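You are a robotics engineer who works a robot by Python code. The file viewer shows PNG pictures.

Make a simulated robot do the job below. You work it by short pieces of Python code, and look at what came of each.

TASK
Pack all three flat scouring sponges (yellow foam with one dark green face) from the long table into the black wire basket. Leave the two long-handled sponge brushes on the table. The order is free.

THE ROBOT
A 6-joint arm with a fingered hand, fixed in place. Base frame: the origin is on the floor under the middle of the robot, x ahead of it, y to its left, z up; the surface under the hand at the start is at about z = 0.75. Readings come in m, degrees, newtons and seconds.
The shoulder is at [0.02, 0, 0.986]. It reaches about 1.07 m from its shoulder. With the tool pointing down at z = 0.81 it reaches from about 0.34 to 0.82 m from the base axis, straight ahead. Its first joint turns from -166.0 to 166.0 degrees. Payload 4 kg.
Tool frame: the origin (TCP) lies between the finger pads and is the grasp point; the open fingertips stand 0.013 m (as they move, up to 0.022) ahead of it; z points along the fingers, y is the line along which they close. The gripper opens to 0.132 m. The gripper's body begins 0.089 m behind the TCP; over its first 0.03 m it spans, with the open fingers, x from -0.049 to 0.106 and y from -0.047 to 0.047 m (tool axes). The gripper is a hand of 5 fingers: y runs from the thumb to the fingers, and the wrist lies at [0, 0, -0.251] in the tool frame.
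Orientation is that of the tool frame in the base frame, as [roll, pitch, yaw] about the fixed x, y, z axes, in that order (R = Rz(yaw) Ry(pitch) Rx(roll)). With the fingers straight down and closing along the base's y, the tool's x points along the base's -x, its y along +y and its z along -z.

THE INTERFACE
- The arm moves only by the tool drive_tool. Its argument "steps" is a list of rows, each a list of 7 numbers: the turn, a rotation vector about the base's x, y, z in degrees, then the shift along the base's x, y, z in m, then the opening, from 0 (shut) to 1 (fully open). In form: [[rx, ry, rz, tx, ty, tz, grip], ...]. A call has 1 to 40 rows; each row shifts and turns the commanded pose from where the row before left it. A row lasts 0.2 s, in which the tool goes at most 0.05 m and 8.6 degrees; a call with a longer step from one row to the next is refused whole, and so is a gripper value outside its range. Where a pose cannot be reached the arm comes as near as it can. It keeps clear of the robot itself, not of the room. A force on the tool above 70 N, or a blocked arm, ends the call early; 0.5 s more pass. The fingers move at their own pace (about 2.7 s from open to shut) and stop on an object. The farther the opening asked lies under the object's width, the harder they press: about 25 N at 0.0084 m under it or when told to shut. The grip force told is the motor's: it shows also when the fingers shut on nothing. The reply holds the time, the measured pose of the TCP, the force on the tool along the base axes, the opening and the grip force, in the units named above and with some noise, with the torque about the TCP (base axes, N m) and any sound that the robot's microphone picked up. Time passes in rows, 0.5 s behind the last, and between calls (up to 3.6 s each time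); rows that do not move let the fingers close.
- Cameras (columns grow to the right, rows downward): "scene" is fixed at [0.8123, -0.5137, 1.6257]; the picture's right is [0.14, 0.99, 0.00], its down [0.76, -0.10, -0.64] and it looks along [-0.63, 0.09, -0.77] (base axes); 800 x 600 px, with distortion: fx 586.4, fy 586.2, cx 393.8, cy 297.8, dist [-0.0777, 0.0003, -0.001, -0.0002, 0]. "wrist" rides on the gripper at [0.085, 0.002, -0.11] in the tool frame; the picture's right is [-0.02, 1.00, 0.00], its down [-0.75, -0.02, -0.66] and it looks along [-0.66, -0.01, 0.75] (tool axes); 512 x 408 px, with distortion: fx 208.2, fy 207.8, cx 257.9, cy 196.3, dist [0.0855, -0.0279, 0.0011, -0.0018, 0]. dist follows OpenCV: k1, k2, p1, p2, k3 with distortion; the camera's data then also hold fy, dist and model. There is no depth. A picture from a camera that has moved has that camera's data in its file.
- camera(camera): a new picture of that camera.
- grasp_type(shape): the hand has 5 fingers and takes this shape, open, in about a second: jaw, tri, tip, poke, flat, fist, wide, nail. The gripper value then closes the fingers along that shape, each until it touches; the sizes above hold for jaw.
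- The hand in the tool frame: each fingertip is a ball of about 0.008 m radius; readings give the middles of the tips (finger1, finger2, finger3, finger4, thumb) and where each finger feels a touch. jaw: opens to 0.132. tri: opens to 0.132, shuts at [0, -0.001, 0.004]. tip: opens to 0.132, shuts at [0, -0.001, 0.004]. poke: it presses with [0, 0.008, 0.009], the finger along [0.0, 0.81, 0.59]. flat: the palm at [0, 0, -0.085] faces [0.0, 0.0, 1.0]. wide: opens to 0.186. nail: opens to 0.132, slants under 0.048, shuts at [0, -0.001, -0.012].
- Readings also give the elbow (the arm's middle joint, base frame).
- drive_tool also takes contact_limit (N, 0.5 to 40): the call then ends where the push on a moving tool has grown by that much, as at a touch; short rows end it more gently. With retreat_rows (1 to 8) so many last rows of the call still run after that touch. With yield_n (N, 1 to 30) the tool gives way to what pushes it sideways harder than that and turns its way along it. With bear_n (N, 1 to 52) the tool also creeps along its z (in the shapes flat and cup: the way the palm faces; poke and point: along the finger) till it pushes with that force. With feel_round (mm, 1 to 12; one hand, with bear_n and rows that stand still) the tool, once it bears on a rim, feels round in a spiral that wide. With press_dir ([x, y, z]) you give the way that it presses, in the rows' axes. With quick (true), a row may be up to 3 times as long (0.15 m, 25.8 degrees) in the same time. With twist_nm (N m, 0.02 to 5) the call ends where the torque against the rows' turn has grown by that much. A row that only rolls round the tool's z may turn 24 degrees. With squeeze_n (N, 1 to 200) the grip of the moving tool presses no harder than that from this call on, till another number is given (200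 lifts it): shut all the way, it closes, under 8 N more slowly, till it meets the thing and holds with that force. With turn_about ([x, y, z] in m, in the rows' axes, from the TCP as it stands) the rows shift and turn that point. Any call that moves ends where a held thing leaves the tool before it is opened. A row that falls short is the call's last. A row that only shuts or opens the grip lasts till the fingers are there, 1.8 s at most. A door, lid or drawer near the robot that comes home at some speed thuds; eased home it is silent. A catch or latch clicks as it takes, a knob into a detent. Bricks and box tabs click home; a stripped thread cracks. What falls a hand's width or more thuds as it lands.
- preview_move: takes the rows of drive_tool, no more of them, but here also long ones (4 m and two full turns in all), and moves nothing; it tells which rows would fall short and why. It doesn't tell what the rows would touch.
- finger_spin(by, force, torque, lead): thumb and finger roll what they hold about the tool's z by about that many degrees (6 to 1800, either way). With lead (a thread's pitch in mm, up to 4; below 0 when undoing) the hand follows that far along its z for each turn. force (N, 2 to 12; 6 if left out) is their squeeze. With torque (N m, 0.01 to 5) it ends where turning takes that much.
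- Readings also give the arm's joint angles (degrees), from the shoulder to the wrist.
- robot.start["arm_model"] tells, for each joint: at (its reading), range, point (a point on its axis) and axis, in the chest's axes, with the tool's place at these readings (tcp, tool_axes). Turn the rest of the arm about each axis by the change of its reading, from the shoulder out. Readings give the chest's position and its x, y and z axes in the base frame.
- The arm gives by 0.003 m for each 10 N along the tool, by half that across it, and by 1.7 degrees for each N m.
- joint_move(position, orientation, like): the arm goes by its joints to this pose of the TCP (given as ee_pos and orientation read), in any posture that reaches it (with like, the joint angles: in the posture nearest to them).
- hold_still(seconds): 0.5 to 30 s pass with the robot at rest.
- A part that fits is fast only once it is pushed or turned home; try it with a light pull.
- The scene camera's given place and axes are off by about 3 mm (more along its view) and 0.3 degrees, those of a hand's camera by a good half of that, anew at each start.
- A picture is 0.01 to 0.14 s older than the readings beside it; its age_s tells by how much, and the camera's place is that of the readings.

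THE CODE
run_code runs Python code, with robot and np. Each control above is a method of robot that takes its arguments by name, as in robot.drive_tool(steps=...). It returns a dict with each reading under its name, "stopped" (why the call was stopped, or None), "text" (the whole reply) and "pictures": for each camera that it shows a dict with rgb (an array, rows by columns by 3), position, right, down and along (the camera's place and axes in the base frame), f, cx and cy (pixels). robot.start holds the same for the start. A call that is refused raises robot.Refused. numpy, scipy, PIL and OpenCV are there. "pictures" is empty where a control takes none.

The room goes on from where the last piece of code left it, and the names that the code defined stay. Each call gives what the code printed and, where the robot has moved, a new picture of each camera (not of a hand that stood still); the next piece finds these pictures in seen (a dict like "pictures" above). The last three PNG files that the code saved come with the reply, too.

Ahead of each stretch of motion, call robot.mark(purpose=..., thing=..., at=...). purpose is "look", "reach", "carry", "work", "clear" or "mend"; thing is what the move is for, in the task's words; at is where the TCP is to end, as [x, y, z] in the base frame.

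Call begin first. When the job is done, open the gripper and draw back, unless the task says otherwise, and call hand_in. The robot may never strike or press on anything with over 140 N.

Request:
begin()

```text
The code runs in /workdir/runs/start0.
time_s: 0.0
ee_pos: [0.1004, -0.507, 1.0197]
orientation: [-180.0, 0.1, -180.0]
wrist_force: [-0.5, 0.1, 0.1]
wrist_torque: [0.01, -0.01, 0.01]
grip_width: 0.1319
finger_force: 0.0
shape: jaw
fingertips: [[0.0347, 0.0743, 0.0049], [0.0122, 0.0741, 0.0054], [-0.0119, 0.0741, 0.0061], [-0.0353, 0.074, 0.0045], [0.0012, -0.0762, 0.0034]]
joint angles: [81.0, 18.2, 0.0, 100.2, -0.1, 61.6, -170.8]
elbow: [0.048, -0.1763, 1.4057]
chest position: [0.0007, 0.0022, 0.9864]
chest axes: [[1.0, 0.0, 0.0], [0.0, 1.0, 0.0], [0.0, 0.0, 1.0]]
at 0 s; pictures: scene, wrist
```

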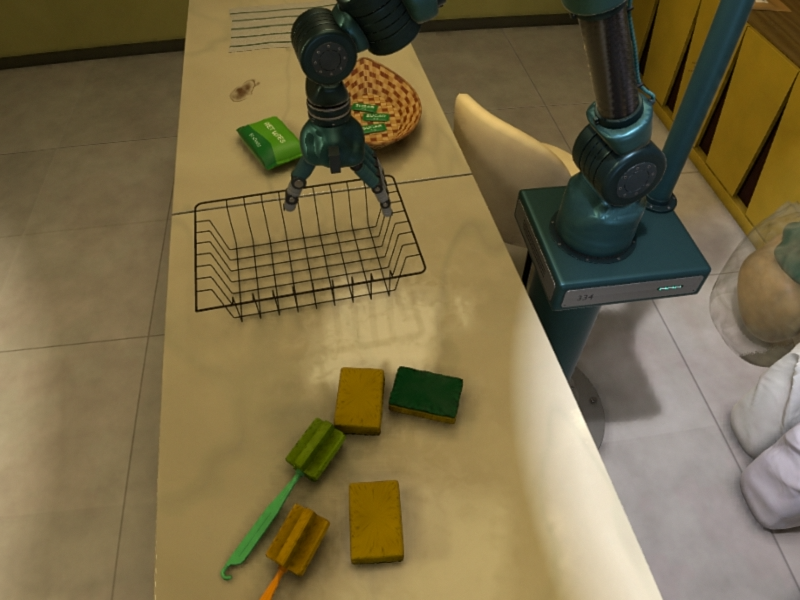

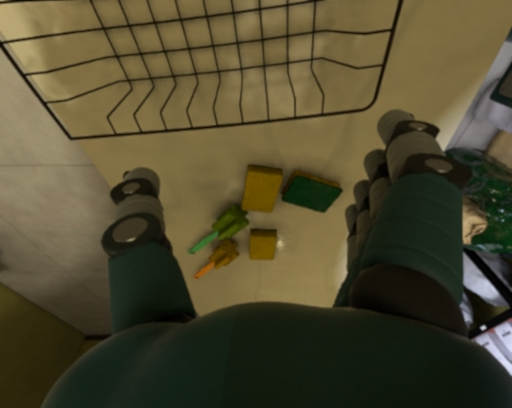

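```python
import cv2, json
from PIL import Image
print(robot.start.keys())
P=robot.start['pictures']
for k,v in P.items():
    print(k,{a:(b if a!='rgb' else b.shape) for a,b in v.items()})
print(robot.start['arm_model'])
im=P['scene']['rgb']
Image.fromarray(im[340:600,200:500]).resize((1200,1040),Image.LANCZOS).save('a.png')
Image.fromarray(im[150:340,170:450]).resize((1400,950),Image.LANCZOS).save('b.png')
Image.fromarray(P['wrist']['rgb']).resize((1536,1224),Image.LANCZOS).save('c.png')
```

```text
dict_keys(['stopped', 'text', 'time_s', 'ee_pos', 'orientation', 'wrist_force', 'wrist_torque', 'grip_width', 'finger_force', 'shape', 'fingertips', 'joint angles', 'elbow', 'chest position', 'chest axes', 'pictures', 'arm_model'])
scene {'position': array([ 0.8123, -0.5137,  1.6257]), 'right': array([0.1354, 0.9908, 0.    ]), 'down': array([ 0.7614, -0.1041, -0.6399]), 'along': array([-0.634 ,  0.0867, -0.7685]), 'f': 586.4, 'cx': 393.8, 'cy': 297.8, 'fy': 586.2, 'dist': array([-0.0777,  0.0003, -0.001 , -0.0002,  0.    ]), 'model': 'radial', 'age_s': 0.115, 'rgb': (600, 800, 3)}
wrist {'position': array([ 0.0147, -0.5058,  1.1293]), 'right': array([0.0221, 0.9998, 0.001 ]), 'down': array([ 0.7511, -0.0173,  0.66  ]), 'along': array([ 0.6598, -0.0139, -0.7513]), 'f': 208.2, 'cx': 257.9, 'cy': 196.3, 'fy': 207.8, 'dist': array([ 0.0855, -0.0279,  0.0011, -0.0018,  0.    ]), 'model': 'radial', 'age_s': 0.036, 'rgb': (408, 512, 3)}
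{'at': [80.98, 18.21, 0.0, 100.17, -0.13, 61.64, -170.84], 'range': [[-164.0, 164.0], [-84.0, 118.0], [0.0, 0.0], [2.0, 147.0], [-84.0, 84.0], [-115.0, 115.0], [-172.0, 172.0]], 'point': [[0.02, 0.0, -0.1761], [0.02, 0.0, 0.0], [0.0267, -0.0421, 0.1296], [0.0483, -0.1782, 0.4193], [0.089, -0.4346, 0.3249], [0.1008, -0.5076, 0.285], [0.1008, -0.5076, 0.215]], 'axis': [[0.0, 0.0, -1.0], [0.9876, 0.1568, 0.0], [0.0, 0.0, 0.0], [0.9876, 0.1568, 0.0], [-0.0745, 0.4695, -0.8798], [0.9873, 0.1587, 0.001], [0.001, 0.0005, -1.0]], 'slides': [False, False, False, False, False, False, False], 'tcp': [0.101, -0.5075, 0.0336], 'tool_axes': [[-1.0, 0.0004, -0.001], [0.0004, 1.0, 0.0005], [0.001, 0.0005, -1.0]]}
at 0 s; pictures: a.png, b.png, c.png
```

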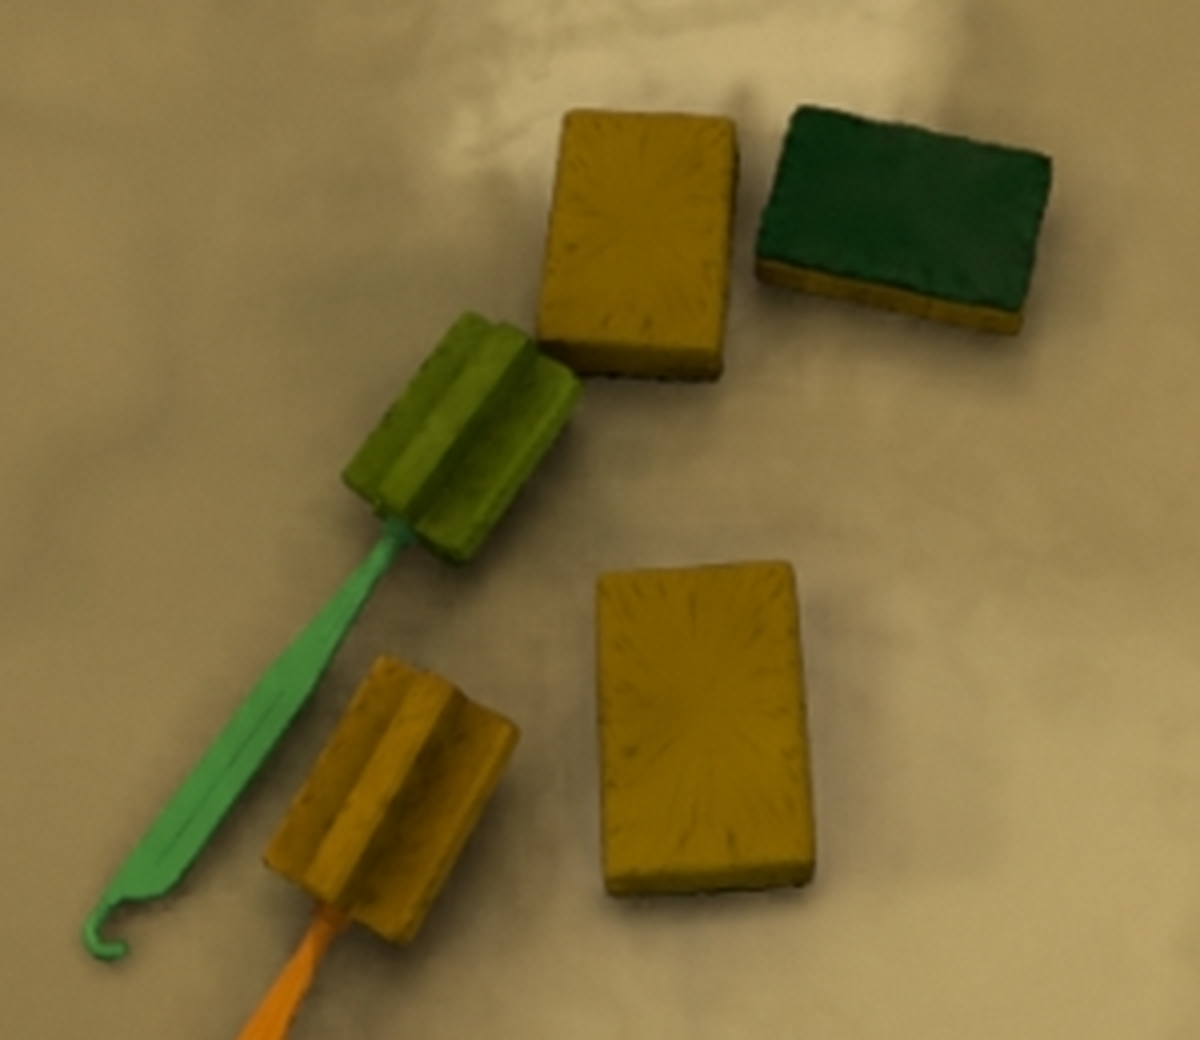

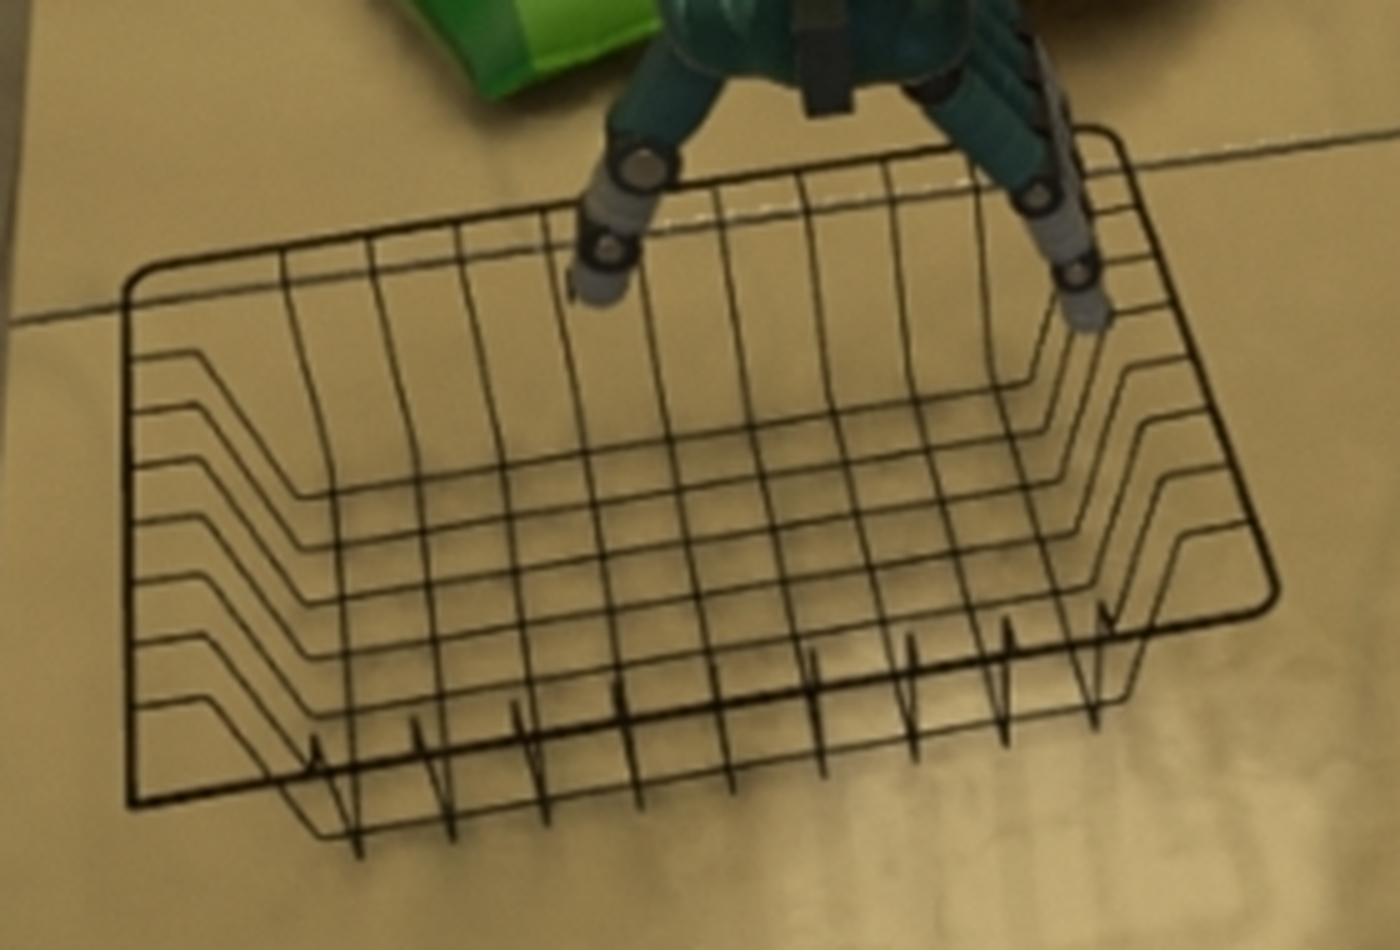

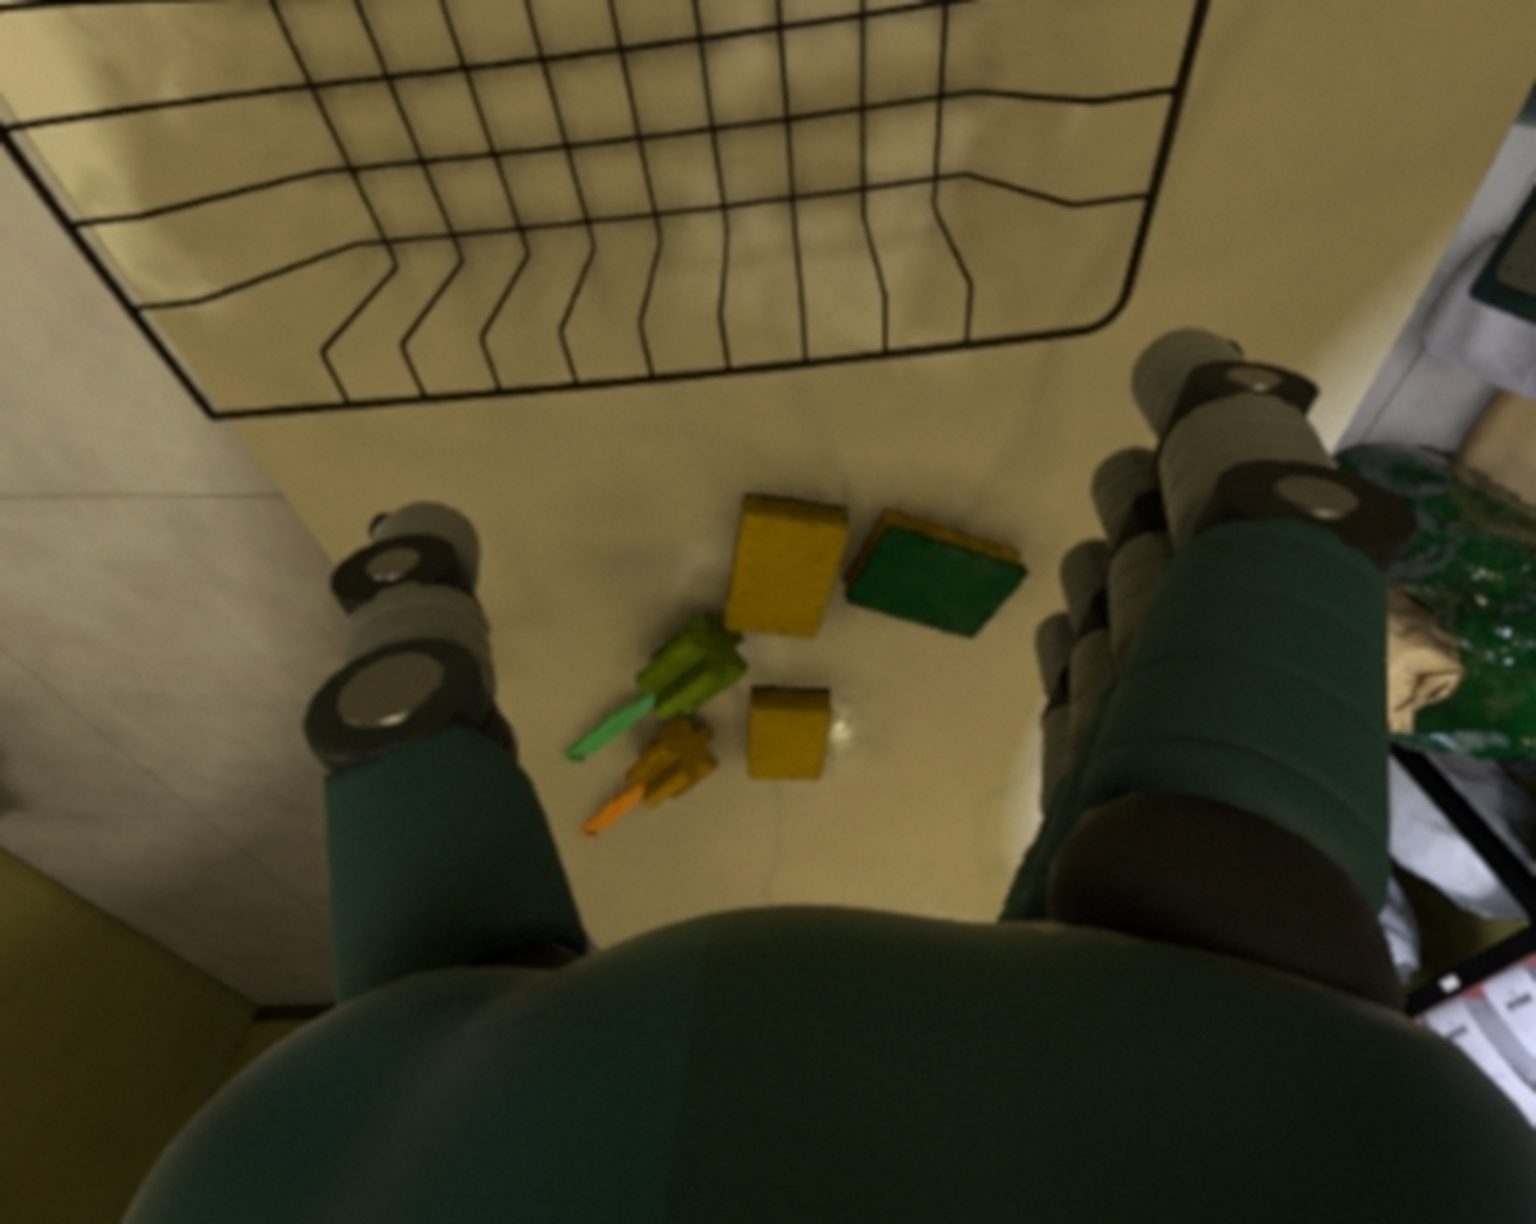

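```python
def ray(c,u,v):
    K=np.array([[c['f'],0,c['cx']],[0,c['fy'],c['cy']],[0,0,1.]])
    p=cv2.undistortPointsIter(np.array([[[u,v]]],float),K,np.array(c['dist'],float),None,None,(3,100,1e-9))[0,0]
    d=p[0]*c['right']+p[1]*c['down']+c['along']
    return np.array(c['position']),d/np.linalg.norm(d)
def onz(c,u,v,z):
    o,d=ray(c,u,v); return o+d*(z-o[2])/d[2]
def proj(c,X):
    X=np.atleast_2d(X)-c['position']
    R=np.array([c['right'],c['down'],c['along']])
    K=np.array([[c['f'],0,c['cx']],[0,c['fy'],c['cy']],[0,0,1.]])
    return cv2.projectPoints((X@R.T).reshape(-1,1,3),np.zeros(3),np.zeros(3),K,np.array(c['dist'],float))[0].reshape(-1,2)
def tri(*obs):
    A=np.zeros((3,3));b=np.zeros(3);rs=[]
    for c,u,v in obs:
        o,d=ray(c,u,v);M=np.eye(3)-np.outer(d,d);A+=M;b+=M@o;rs.append((o,M))
    X=np.linalg.solve(A,b)
    return X,[np.linalg.norm(M@(X-o)) for o,M in rs]
S=P['scene'];W=P['wrist']
np.set_printoptions(precision=4,suppress=True)
a=lambda x,y:(200+(x+.5)/4-.5,340+(y+.5)/4-.5)
b=lambda x,y:(170+(x+.5)/5-.5,150+(y+.5)/5-.5)
c=lambda x,y:((x+.5)/3-.5,(y+.5)/3-.5)
pairs={
'A TL':(a(567,110),c(742,510)),'A TR':(a(737,118),c(845,522)),'A BR':(a(722,350),c(815,637)),'A BL':(a(537,340),c(724,629)),
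'G TL':(a(798,104),c(893,526)),'G TR':(a(1053,156),c(1027,571)),'G BR':(a(1020,310),c(974,636)),'G BL':(a(755,258),c(846,597)),
'C TL':(a(596,574),c(750,707)),'C TR':(a(795,560),c(830,709)),'C BR':(a(815,860),c(822,779)),'C BL':(a(605,874),c(748,777)),
'rim near L':(b(131,805),c(213,416)),
'rim w1':(b(131,707),c(138,309)),'rim w2':(b(130,645),c(73,225)),'rim r1':(b(1251,521),c(1151,195)),'rim r2':(b(1228,465),c(1177,91)),
'bot L':(b(320,838),c(358,244)),'bot R':(b(1127,700),c(966,174)),
'knee L':(b(208,697),c(203,299)),'knee R':(b(1182,540),c(1075,205)),
'kneeN1':(b(315,738),c(323,352)),'kneeN9':(b(1103,603),c(971,287)),
'botN1':(b(360,857),c(397,266)),'botN9':(b(1096,728),c(936,203)),
'hook':(a(105,958),c(570,757)),
}
for k,(p,q) in pairs.items():
    X,e=tri((S,*p),(W,*q));print(k,X,np.round(e,4))
```

```text
A TL [ 0.2526 -0.5305  0.7759] [0.0023 0.0023]
A TR [ 0.2656 -0.4593  0.7738] [0.0031 0.0031]
A BR [ 0.3756 -0.4785  0.7768] [0.0025 0.0025]
A BL [ 0.3623 -0.551   0.7792] [0.0021 0.0021]
G TL [ 0.2656 -0.43    0.7796] [0.0003 0.0003]
G TR [ 0.3073 -0.3289  0.7804] [0.0019 0.0019]
G BR [ 0.3751 -0.355   0.7785] [0.0002 0.0002]
G BL [ 0.3346 -0.4577  0.7747] [0.0004 0.0004]
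C TL [ 0.4622 -0.5358  0.7778] [0.0016 0.0016]
C TR [ 0.467  -0.4627  0.7778] [0.0032 0.0032]
C BR [ 0.5773 -0.4691  0.7789] [0.0011 0.0011]
C BL [ 0.5721 -0.5428  0.7787] [0.0017 0.0017]
rim near L [ 0.1499 -0.7675  0.8455] [0.0016 0.0016]
rim w1 [ 0.1033 -0.7712  0.8434] [0.001 0.001]
rim w2 [ 0.0725 -0.7744  0.8431] [0.0015 0.0015]
rim r1 [ 0.0683 -0.3632  0.8435] [0.0002 0.0002]
rim r2 [ 0.0379 -0.3666  0.8435] [0.0005 0.0005]
bot L [ 0.099  -0.7231  0.7539] [0.0008 0.0008]
bot R [ 0.0725 -0.4109  0.7533] [0.0008 0.0008]
knee L [ 0.1001 -0.7448  0.841 ] [0.001 0.001]
knee R [ 0.071  -0.3894  0.8398] [0.0002 0.0002]
kneeN1 [ 0.1227 -0.7073  0.8396] [0.0021 0.0021]
kneeN9 [ 0.0987 -0.4232  0.8399] [0.0005 0.0005]
botN1 [ 0.1094 -0.7081  0.753 ] [0.001 0.001]
botN9 [ 0.0842 -0.4242  0.7526] [0.0003 0.0003]
hook [ 0.5707 -0.7243  0.7513] [0.0041 0.0041]
at 0 s; pictures: none, as the robot has not moved
```

```python
for k,p,z in [('bot far L',b(300,497),.753),('bot far R',b(1028,381),.753),('bot near L',b(320,838),.753),('bot near R',b(1127,700),.753),
 ('far w1',b(331,470),.753),('far w9',b(990,362),.753),('near w1',b(360,857),.753),('near w9',b(1096,728),.753),
 ('rim far L',b(127,270),.8435),('rim far R',b(1110,122),.8435),('rim near R',b(1287,612),.8435),('rim near L',b(131,805),.8435),
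 ('knee far L',b(197,351),.841),('knee far w1',b(285,278),.841)]:
    print(k,onz(S,*p,z))
sp={'A':[a(567,110),a(737,118),a(722,350),a(537,340)],'G':[a(798,104),a(1053,156),a(1020,310),a(755,258)],'C':[a(596,574),a(795,560),a(815,860),a(605,874)]}
SP={}
for k,v in sp.items():
    X=np.array([onz(S,*p,.778) for p in v]);SP[k]=X
    e1=(X[1]-X[0]+X[2]-X[3])/2;e2=(X[3]-X[0]+X[2]-X[1])/2
    print(k,X.mean(0),np.linalg.norm(e1),np.degrees(np.arctan2(e1[1],e1[0])),np.linalg.norm(e2),np.degrees(np.arctan2(e2[1],e2[0])));print(X)
for k,p,z in [('gb',a(468,311),.77),('gb',a(505,324),.79),('gb',a(535,340),.79),('gb',a(583,380),.77),('gb',a(465,560),.76),('gb',a(342,478),.77),
   ('ob',a(385,657),.77),('ob',a(520,728),.77),('ob',a(405,942),.76),('ob',a(264,860),.77)]:
    print(k,onz(S,*p,z))
for k,(p,q) in {'gb corner':(a(583,380),c(747,668)),'gb far':(a(468,311),c(703,615)),'gb left':(a(342,478),c(637,680)),'ob corner':(a(520,728),c(716,764)),'ridge':(a(520,335),c(722,640))}.items():
    print(k,tri((S,*p),(W,*q)))
# averaged pictures
ims=[robot.camera(camera='scene')['pictures']['scene']['rgb'].astype(float) for _ in range(6)]
av=np.mean(ims,0)
g=(np.clip(av*1.5/255,0,1)**0.8*255).astype(np.uint8)
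Image.fromarray(g[355:495,275:475]).resize((1600,1120),Image.BICUBIC).save('a.png')
```

```text
bot far L [-0.086  -0.7381  0.753 ]
bot far R [-0.1136 -0.4276  0.753 ]
bot near L [ 0.0988 -0.7226  0.753 ]
bot near R [ 0.0719 -0.4101  0.753 ]
far w1 [-0.1003 -0.7257  0.753 ]
far w9 [-0.1278 -0.4426  0.753 ]
near w1 [ 0.11   -0.7071  0.753 ]
near w9 [ 0.0845 -0.424   0.753 ]
rim far L [-0.1338 -0.7913  0.8435]
rim far R [-0.1711 -0.3839  0.8435]
rim near R [ 0.1151 -0.358   0.8435]
rim near L [ 0.1494 -0.7667  0.8435]
knee far L [-0.0833 -0.7601  0.841 ]
knee far w1 [-0.1223 -0.7273  0.841 ]
A [ 0.315  -0.5024  0.778 ] 0.07364166295347753 79.01644616422085 0.10974177360690052 -10.60718135776575
[[ 0.2542 -0.5281  0.778 ]
 [ 0.268  -0.4564  0.778 ]
 [ 0.3761 -0.476   0.778 ]
 [ 0.3618 -0.5489  0.778 ]]
G [ 0.3202 -0.3921  0.778 ] 0.11032458744396827 69.01050864263169 0.07622301929035138 -21.705048253063406
[[ 0.2645 -0.4295  0.778 ]
 [ 0.3052 -0.3264  0.778 ]
 [ 0.3748 -0.3547  0.778 ]
 [ 0.3365 -0.4576  0.778 ]]
C [ 0.5196 -0.5007  0.778 ] 0.07402463488759417 86.30856205445914 0.11013547135495917 -3.9959802324670366
[[ 0.4624 -0.5342  0.778 ]
 [ 0.4669 -0.4595  0.778 ]
 [ 0.577  -0.468   0.778 ]
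 [ 0.572  -0.541   0.778 ]]
gb [ 0.3408 -0.5762  0.77  ]
gb [ 0.3595 -0.5605  0.79  ]
gb [ 0.3681 -0.5492  0.79  ]
gb [ 0.3778 -0.5323  0.77  ]
gb [ 0.4428 -0.5841  0.76  ]
gb [ 0.4074 -0.629   0.77  ]
ob [ 0.4811 -0.615   0.77  ]
ob [ 0.514  -0.5671  0.77  ]
ob [ 0.5812 -0.6133  0.76  ]
ob [ 0.5498 -0.6604  0.77  ]
gb corner (array([ 0.3905, -0.5338,  0.7954]), [np.float64(0.0020723689062676913), np.float64(0.002072368906267519)])
gb far (array([ 0.3465, -0.5718,  0.7795]), [np.float64(0.003663879077375916), np.float64(0.0036638790773760063)])
gb left (array([ 0.4143, -0.628 ,  0.7851]), [np.float64(0.0010129324119325725), np.float64(0.0010129324119329938)])
ob corner (array([ 0.5226, -0.5684,  0.7956]), [np.float64(0.00290810581539106), np.float64(0.0029081058153908983)])
ridge (array([ 0.3646, -0.5546,  0.789 ]), [np.float64(0.00033506990916354237), np.float64(0.0003350699091638432)])
at 0 s; pictures: a.png
```

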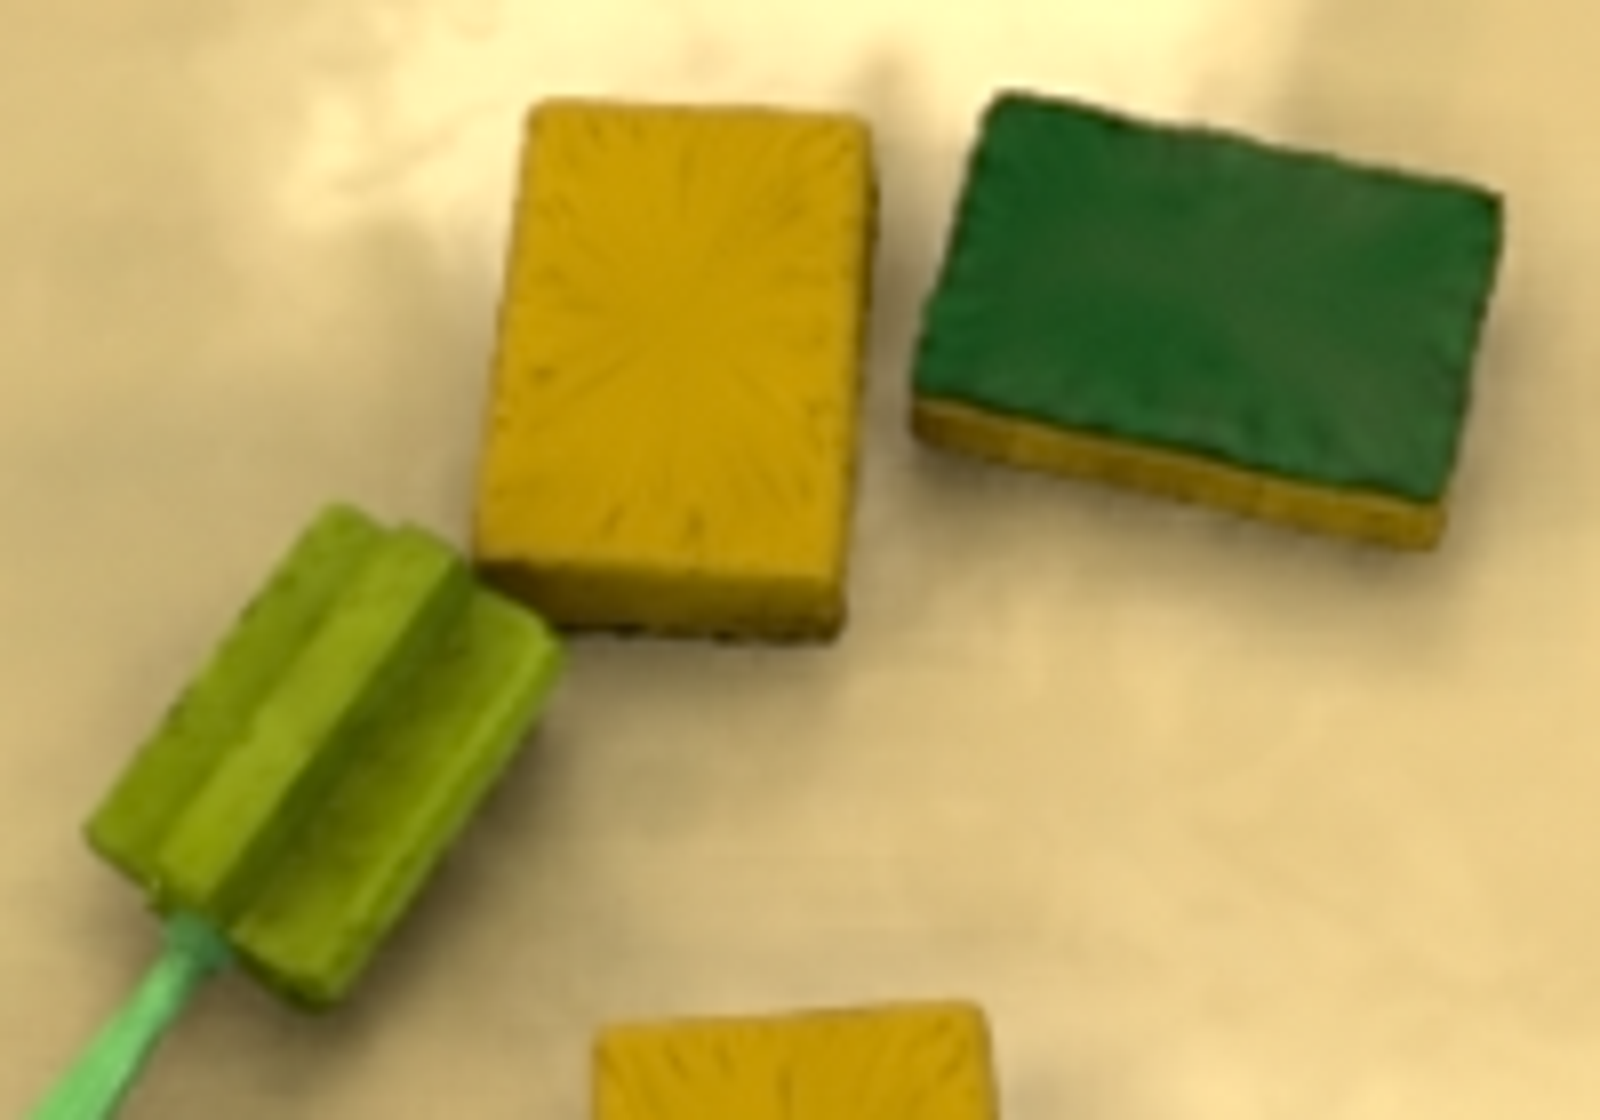

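```python
from scipy.spatial.transform import Rotation as Rot
from scipy.interpolate import splprep, splev, BSpline
cmd=dict(p=np.array(robot.start['ee_pos'],float),psi=0.0,g=1.0)
def curve(pts,n=400):
    pts=np.array(pts,float);k=min(3,len(pts)-1)
    t=np.r_[[0]*k,np.linspace(0,1,len(pts)-k+1),[1]*k]
    return BSpline(t,pts,k)(np.linspace(0,1,n))
def ease(t,a=0.25):
    v=1/(1-a);t=np.asarray(t)
    return np.where(t<a,v*t*t/(2*a),np.where(t>1-a,1-v*(1-t)**2/(2*a),v*(t-a/2)))
def plan(ctrl,psi=None,g=None,n=12,turn=(0,1),gw=(0,1),a=0.25):
    psi=cmd['psi'] if psi is None else psi; g=cmd['g'] if g is None else g
    C=curve([cmd['p']]+list(ctrl));s=np.r_[0,np.cumsum(np.linalg.norm(np.diff(C,axis=0),axis=1))]
    t=np.linspace(0,1,n+1);q=ease(t,a)*s[-1]
    X=np.stack([np.interp(q,s,C[:,i]) for i in range(3)],1)
    Y=cmd['psi']+(psi-cmd['psi'])*ease(np.clip((t-turn[0])/(turn[1]-turn[0]),0,1),0.15)
    G=cmd['g']+(g-cmd['g'])*np.clip((t-gw[0])/(gw[1]-gw[0]),0,1)
    rows=[[0,0,float(Y[i+1]-Y[i]),*map(float,X[i+1]-X[i]),float(G[i+1])] for i in range(n)]
    R=np.array(rows);print('max step',np.linalg.norm(R[:,3:6],axis=1).max().round(4),'max turn',np.abs(R[:,2]).max().round(2))
    return rows,X,Y
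def go(rows,**kw):
    r=robot.drive_tool(steps=rows,**kw);R=np.array(rows)
    if r['stopped'] is None:
        cmd['p']=cmd['p']+R[:,3:6].sum(0);cmd['psi']+=R[:,2].sum()
    else:
        cmd['p']=np.array(r['ee_pos']);print('STOPPED',r['stopped'])
    cmd['g']=R[-1,6]
    print(r['text']);return r
BC=np.array([-0.008,-0.575]);U=np.array([np.cos(np.radians(95)),np.sin(np.radians(95))]);V=np.array([U[1],-U[0]])
bk=lambda u,v,z:np.r_[BC+u*U+v*V,z]
pG=np.r_[SP['G'].mean(0)[:2],0.85]
rows,X,Y=plan([[0.27,-0.42,1.0],pG+[0,0,0.07],pG],psi=-111.3,g=0.76,n=17,turn=(0,0.95),gw=(0.3,0.9))
print(robot.preview_move(steps=rows)['text'])
seq=[(pG*[1,1,0]+[0,0,.776],-111.3),(bk(.089,-.045,.78),-85),(np.array([.315,-.502,.776]),-10.8),(bk(-.089,-.045,.78),-85),(np.array([.52,-.5,.776]),-3.8),(bk(0,.038,.78),-85)]
p,y=cmd['p'],0;rr=[]
for q,z in seq:
    rr.append([0,0,z-y,*map(float,q-p),1]);p,y=q,z;print(q)
print(robot.preview_move(steps=rr)['text'])
```

```text
max step 0.0258 max turn 8.11
every row is in reach
fingertips at the last pose, as now bent (base frame): [[0.402, -0.387, 0.844], [0.394, -0.409, 0.844], [0.385, -0.431, 0.844], [0.377, -0.452, 0.845], [0.25, -0.365, 0.846]]
[ 0.3202 -0.3921  0.776 ]
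[-0.0606 -0.4903  0.78  ]
[ 0.315 -0.502  0.776]
[-0.0451 -0.6676  0.78  ]
[ 0.52  -0.5    0.776]
[ 0.0299 -0.5717  0.78  ]
every row is in reach
fingertips at the last pose, as now bent (base frame): [[0.101, -0.531, 0.774], [0.103, -0.554, 0.774], [0.105, -0.578, 0.774], [0.107, -0.601, 0.775], [-0.045, -0.579, 0.776]]
at 0 s; pictures: scene, wrist
```

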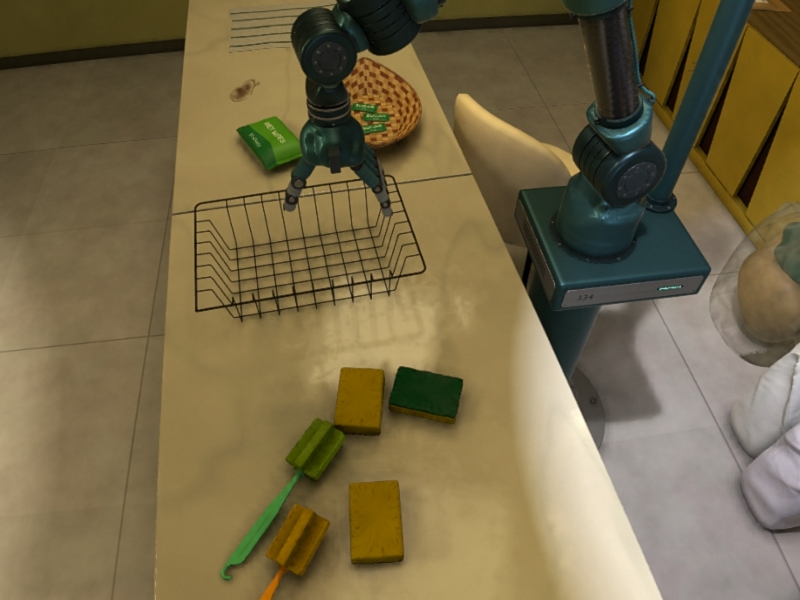

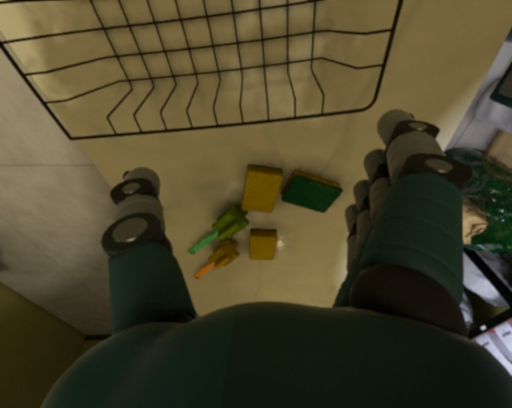

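```python
robot.mark(purpose='reach',thing='flat scouring sponge (green face up)',at=[float(pG[0]),float(pG[1]),0.776])
r=go(rows)
```

```text
time_s: 4.0
ee_pos: [0.3206, -0.3924, 0.8497]
orientation: [-179.9, 0.2, 68.4]
wrist_force: [-0.1, -0.3, 0.7]
wrist_torque: [0.01, -0.01, -0.02]
grip_width: 0.0994
finger_force: 0.1
shape: jaw
fingertips: [[0.0346, 0.0568, 0.0062], [0.012, 0.0572, 0.0061], [-0.0123, 0.0565, 0.0055], [-0.036, 0.0576, 0.0059], [-0.0001, -0.0581, 0.0046]]
joint angles: [52.4, 28.4, 0.0, 115.7, 0.3, 35.9, -31.1]
elbow: [0.1752, -0.2018, 1.3653]
joints allow a turn about the tool's z of: [200.0, -140.0]
chest position: [0.0007, 0.0022, 0.9864]
chest axes: [[1.0, 0.0, 0.0], [0.0, 1.0, 0.0], [0.0, 0.0, 1.0]]
at 4 s; pictures: scene, wrist
```

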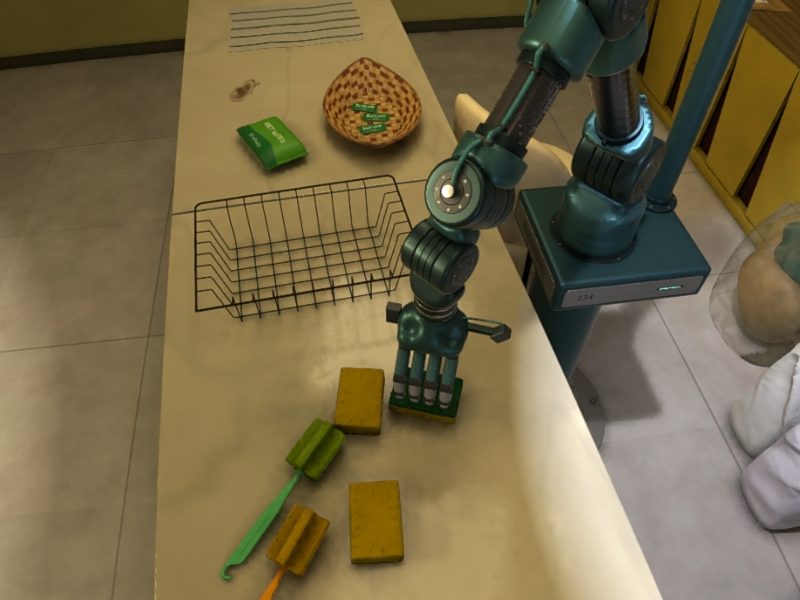

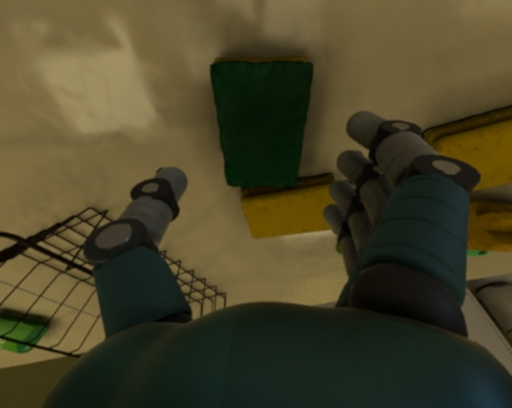

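```python
def bright(im): return (np.clip(im.astype(float)*1.7/255,0,1)**0.8*255).astype(np.uint8)
def overlay(cam,polys,name,s=3,crop=None):
    im=cv2.resize(bright(cam['rgb']),None,fx=s,fy=s,interpolation=cv2.INTER_CUBIC)
    for X in polys:
        X=np.array(X);pts=np.concatenate([np.linspace(X[i],X[(i+1)%len(X)],12) for i in range(len(X))])
        uv=(proj(cam,pts)+.5)*s-.5
        cv2.polylines(im,[np.round(uv).astype(np.int32)],True,(255,0,255),1)
    if crop: im=im[crop[1]*s:crop[3]*s,crop[0]*s:crop[2]*s]
    Image.fromarray(im).save(name)
W1=seen['wrist']
overlay(W1,[SP['G'],SP['A']],'a.png')
X=np.array([onz(W1,*p,.778) for p in [(227,186),(210,64),(313,63),(297,186)]]);print(X,X.mean(0))
for p,q in zip(sp['G'],[(227,186),(210,64),(313,63),(297,186)]): print(tri((S,*p),(W1,*q)))
```

```text
[[ 0.2647 -0.4338  0.778 ]
 [ 0.3081 -0.3284  0.778 ]
 [ 0.3778 -0.3568  0.778 ]
 [ 0.3366 -0.4637  0.778 ]] [ 0.3218 -0.3957  0.778 ]
(array([ 0.2676, -0.4301,  0.7833]), [np.float64(0.0002964140706614832), np.float64(0.0002964140706616161)])
(array([ 0.3098, -0.3279,  0.7856]), [np.float64(0.00019667627467395192), np.float64(0.00019667627467391866)])
(array([ 0.3772, -0.3556,  0.7826]), [np.float64(3.48971686285769e-05), np.float64(3.489716862853216e-05)])
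(array([ 0.3381, -0.4584,  0.7832]), [np.float64(0.0012414250698783596), np.float64(0.0012414250698783123)])
at 4 s; pictures: a.png
```

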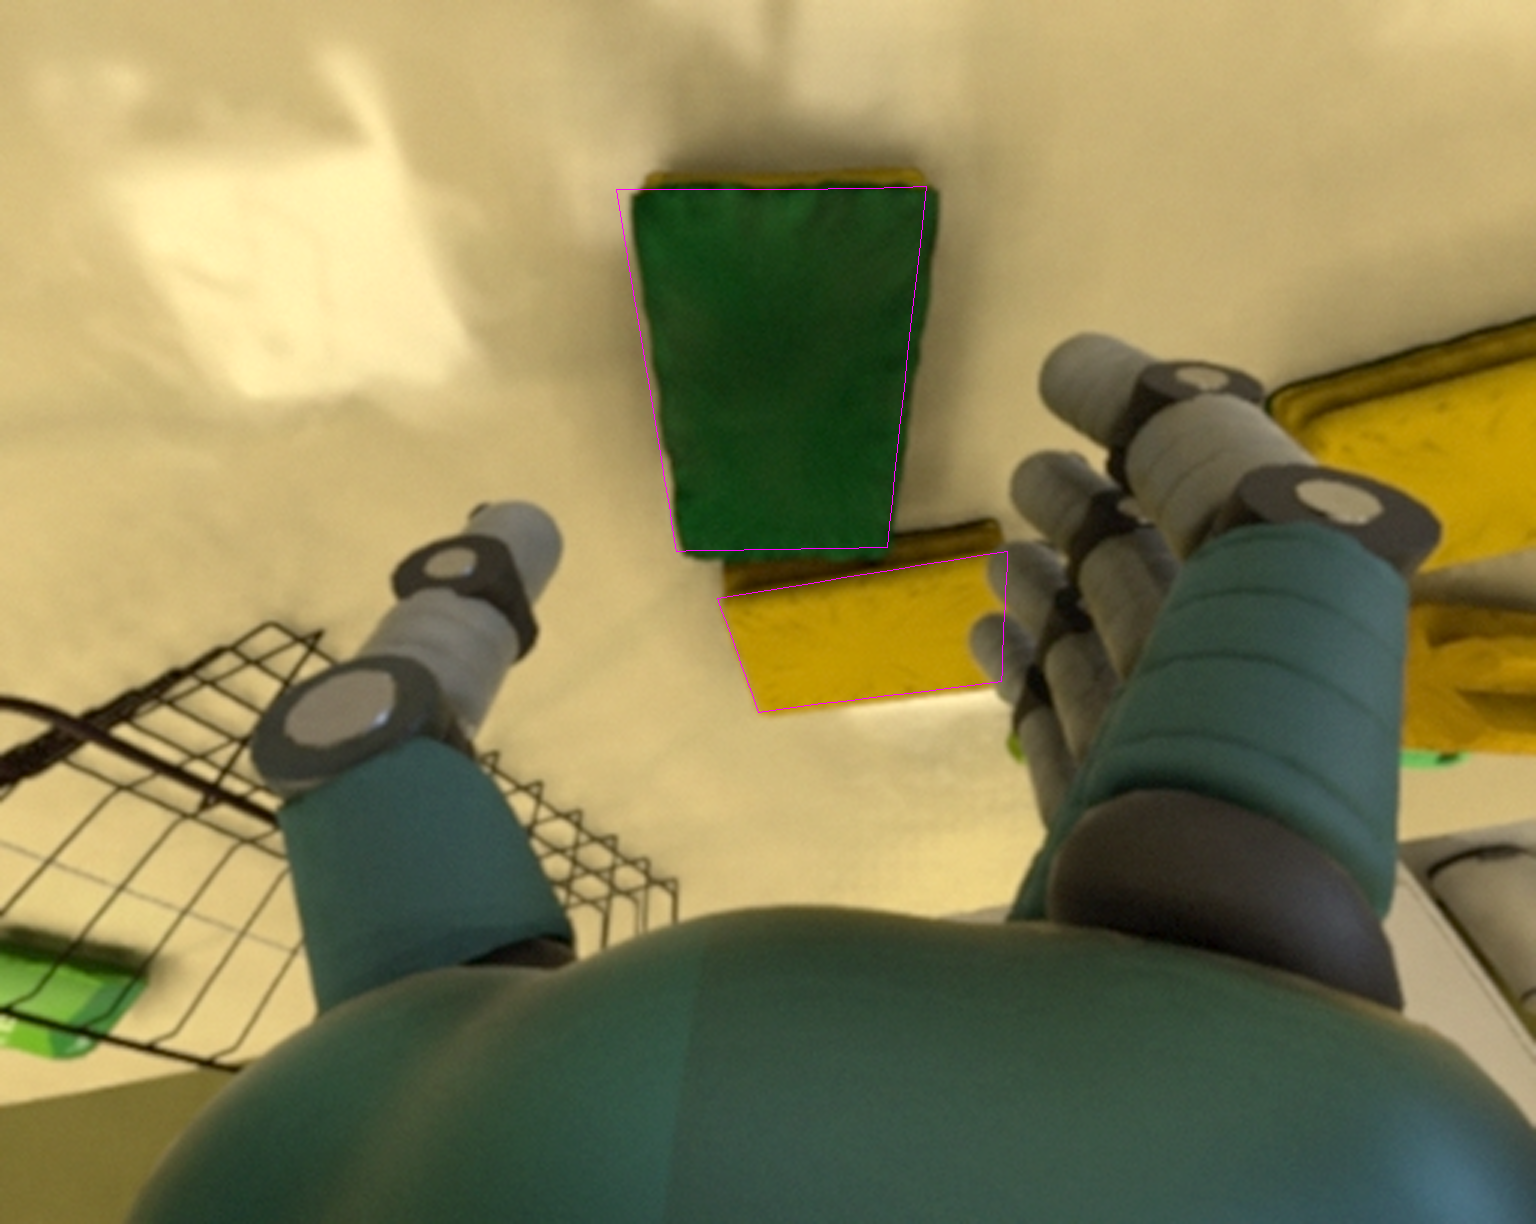

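```python
pG=np.array([0.3232,-0.393,0.771])
robot.mark(purpose='reach',thing='flat scouring sponge (green face up)',at=pG.tolist())
rows,X,Y=plan([pG+[0,0,0.04],pG],n=6,a=0.35)
rows+= [[0,0,0,0,0,0,0.76],[0,0,0,0,0,0,0.0]]
r=go(rows,squeeze_n=8)
```

```text
max step 0.0202 max turn 0.0
time_s: 7.8
ee_pos: [0.3236, -0.3939, 0.7713]
orientation: [-179.9, 0.2, 68.4]
wrist_force: [0.0, 0.2, -0.1]
mean force: [-0.02, -0.09, -0.08]
wrist_torque: [0.01, 0.04, 0.01]
grip_width: 0.0598
finger_force: 0.1
shape: jaw
fingertips: [[0.0348, 0.033, 0.0063], [0.0117, 0.0333, 0.0062], [-0.0124, 0.0331, 0.0062], [-0.0344, 0.0332, 0.0063], [0.0, -0.0457, 0.0034]]
joint angles: [52.2, 36.7, 0.0, 117.2, 0.3, 26.0, -30.9]
elbow: [0.2062, -0.2417, 1.3263]
joints allow a turn about the tool's z of: [200.0, -140.0]
chest position: [0.0007, 0.0022, 0.9864]
chest axes: [[1.0, 0.0, 0.0], [0.0, 1.0, 0.0], [0.0, 0.0, 1.0]]
at 8 s; pictures: scene, wrist
```

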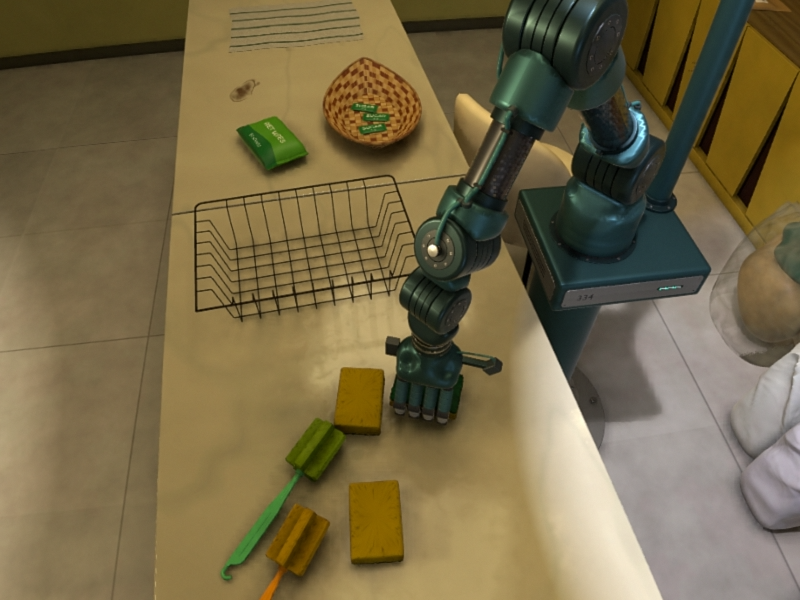

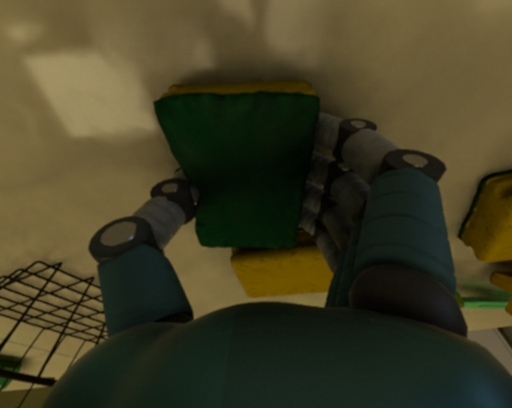

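```python
r=robot.camera(camera='wrist');print(r['text'])
r=robot.hold_still(seconds=0.5);print(r['text'])
Image.fromarray(bright(robot.camera(camera='wrist')['pictures']['wrist']['rgb'])).resize((1280,1020),Image.BICUBIC).save('a.png')
```

```text
taken
time_s: 9.0
ee_pos: [0.3236, -0.3939, 0.7714]
orientation: [-179.9, 0.2, 68.5]
wrist_force: [-0.1, 0.2, 1.0]
mean force: [-0.1, -0.14, 0.69]
wrist_torque: [0.01, -0.02, 0.01]
grip_width: 0.0497
finger_force: 0.0
shape: jaw
fingertips: [[0.0356, 0.0213, 0.0054], [0.0124, 0.0204, 0.0065], [-0.0118, 0.0198, 0.0058], [-0.0345, 0.0199, 0.0055], [-0.0001, -0.0522, 0.0029]]
joint angles: [52.2, 36.7, 0.0, 117.2, 0.3, 26.0, -30.9]
elbow: [0.2062, -0.2417, 1.3263]
chest position: [0.0007, 0.0022, 0.9864]
chest axes: [[1.0, 0.0, 0.0], [0.0, 1.0, 0.0], [0.0, 0.0, 1.0]]
at 9 s; pictures: scene, wrist, a.png
```

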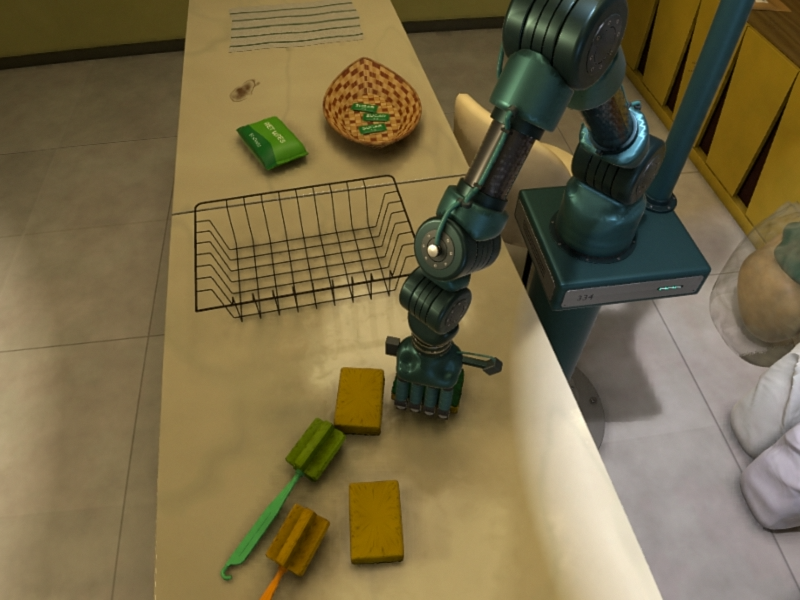

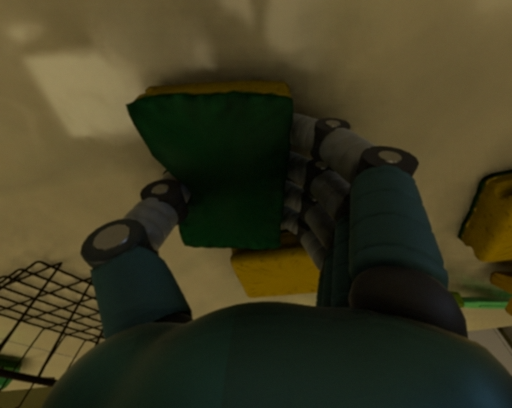

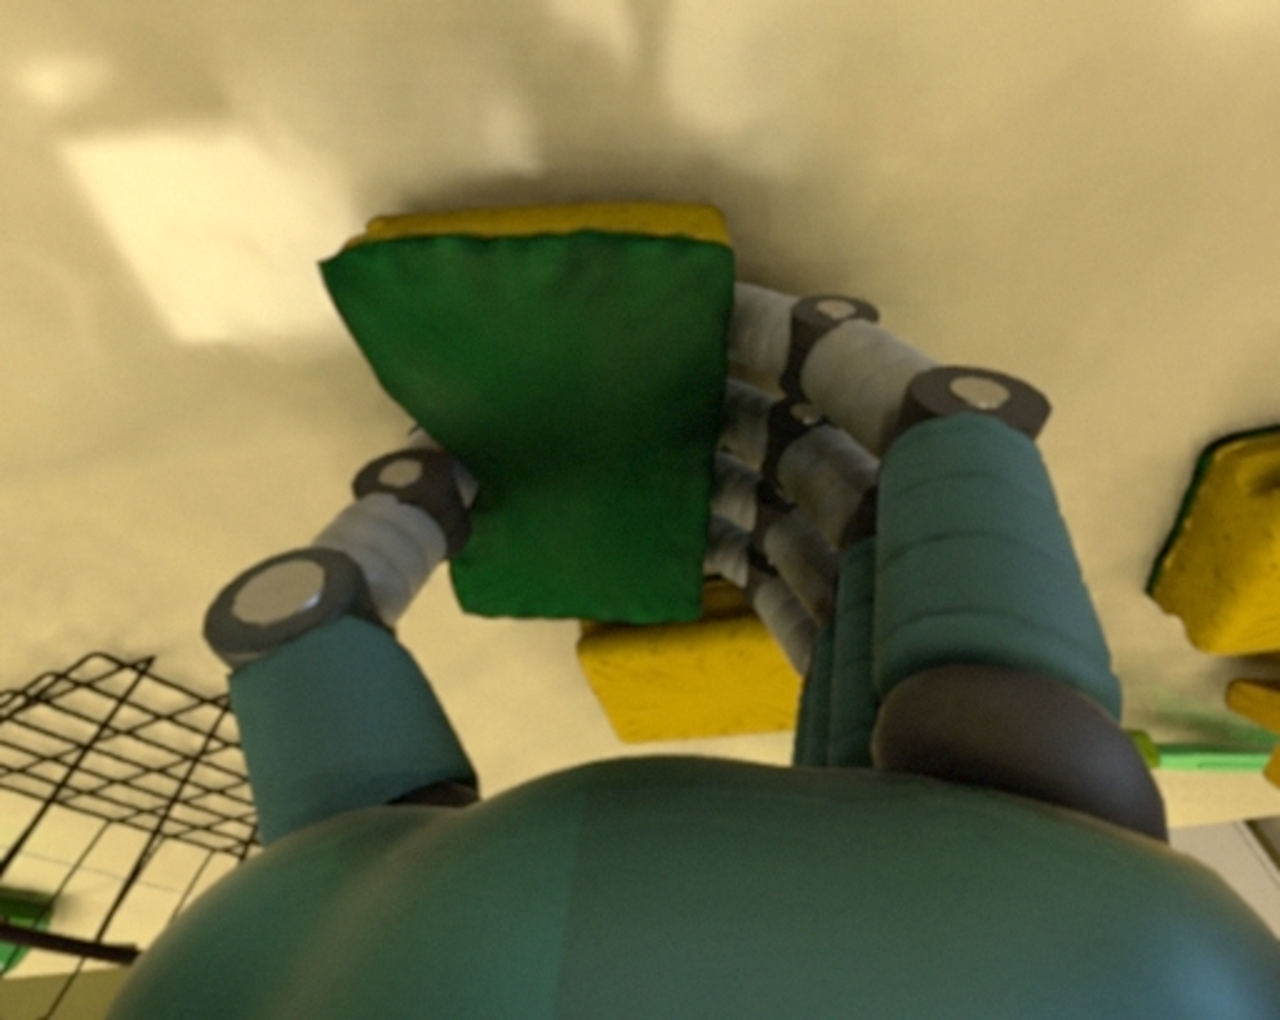

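```python
cmd['g']=0.42
tG=bk(.089,-.040,.776)
robot.mark(purpose='carry',thing='flat scouring sponge (green face up)',at=tG.tolist())
rows,X,Y=plan([cmd['p']+[0,0,0.05],cmd['p']+[-0.015,-0.004,0.09]],n=6,a=0.35)
r=go(rows)
```

```text
max step 0.0235 max turn 0.0
time_s: 10.9
ee_pos: [0.3103, -0.3985, 0.8607]
orientation: [-179.9, 0.2, 68.5]
wrist_force: [0.2, 0.4, -0.7]
wrist_torque: [-0.03, 0.02, 0.03]
grip_width: 0.0557
finger_force: 1.2
shape: jaw
fingertips: [[0.0353, 0.0335, 0.0048], [0.0122, 0.0317, 0.0047], [-0.0116, 0.0321, 0.0045], [-0.0354, 0.0333, 0.0048], [0.0003, -0.0409, 0.0025]]
joint angles: [53.8, 27.2, 0.0, 115.5, 0.3, 37.3, -32.5]
elbow: [0.1629, -0.1994, 1.3732]
joints allow a turn about the tool's z of: [200.0, -140.0]
chest position: [0.0007, 0.0022, 0.9864]
chest axes: [[1.0, 0.0, 0.0], [0.0, 1.0, 0.0], [0.0, 0.0, 1.0]]
at 11 s; pictures: scene, wrist
```

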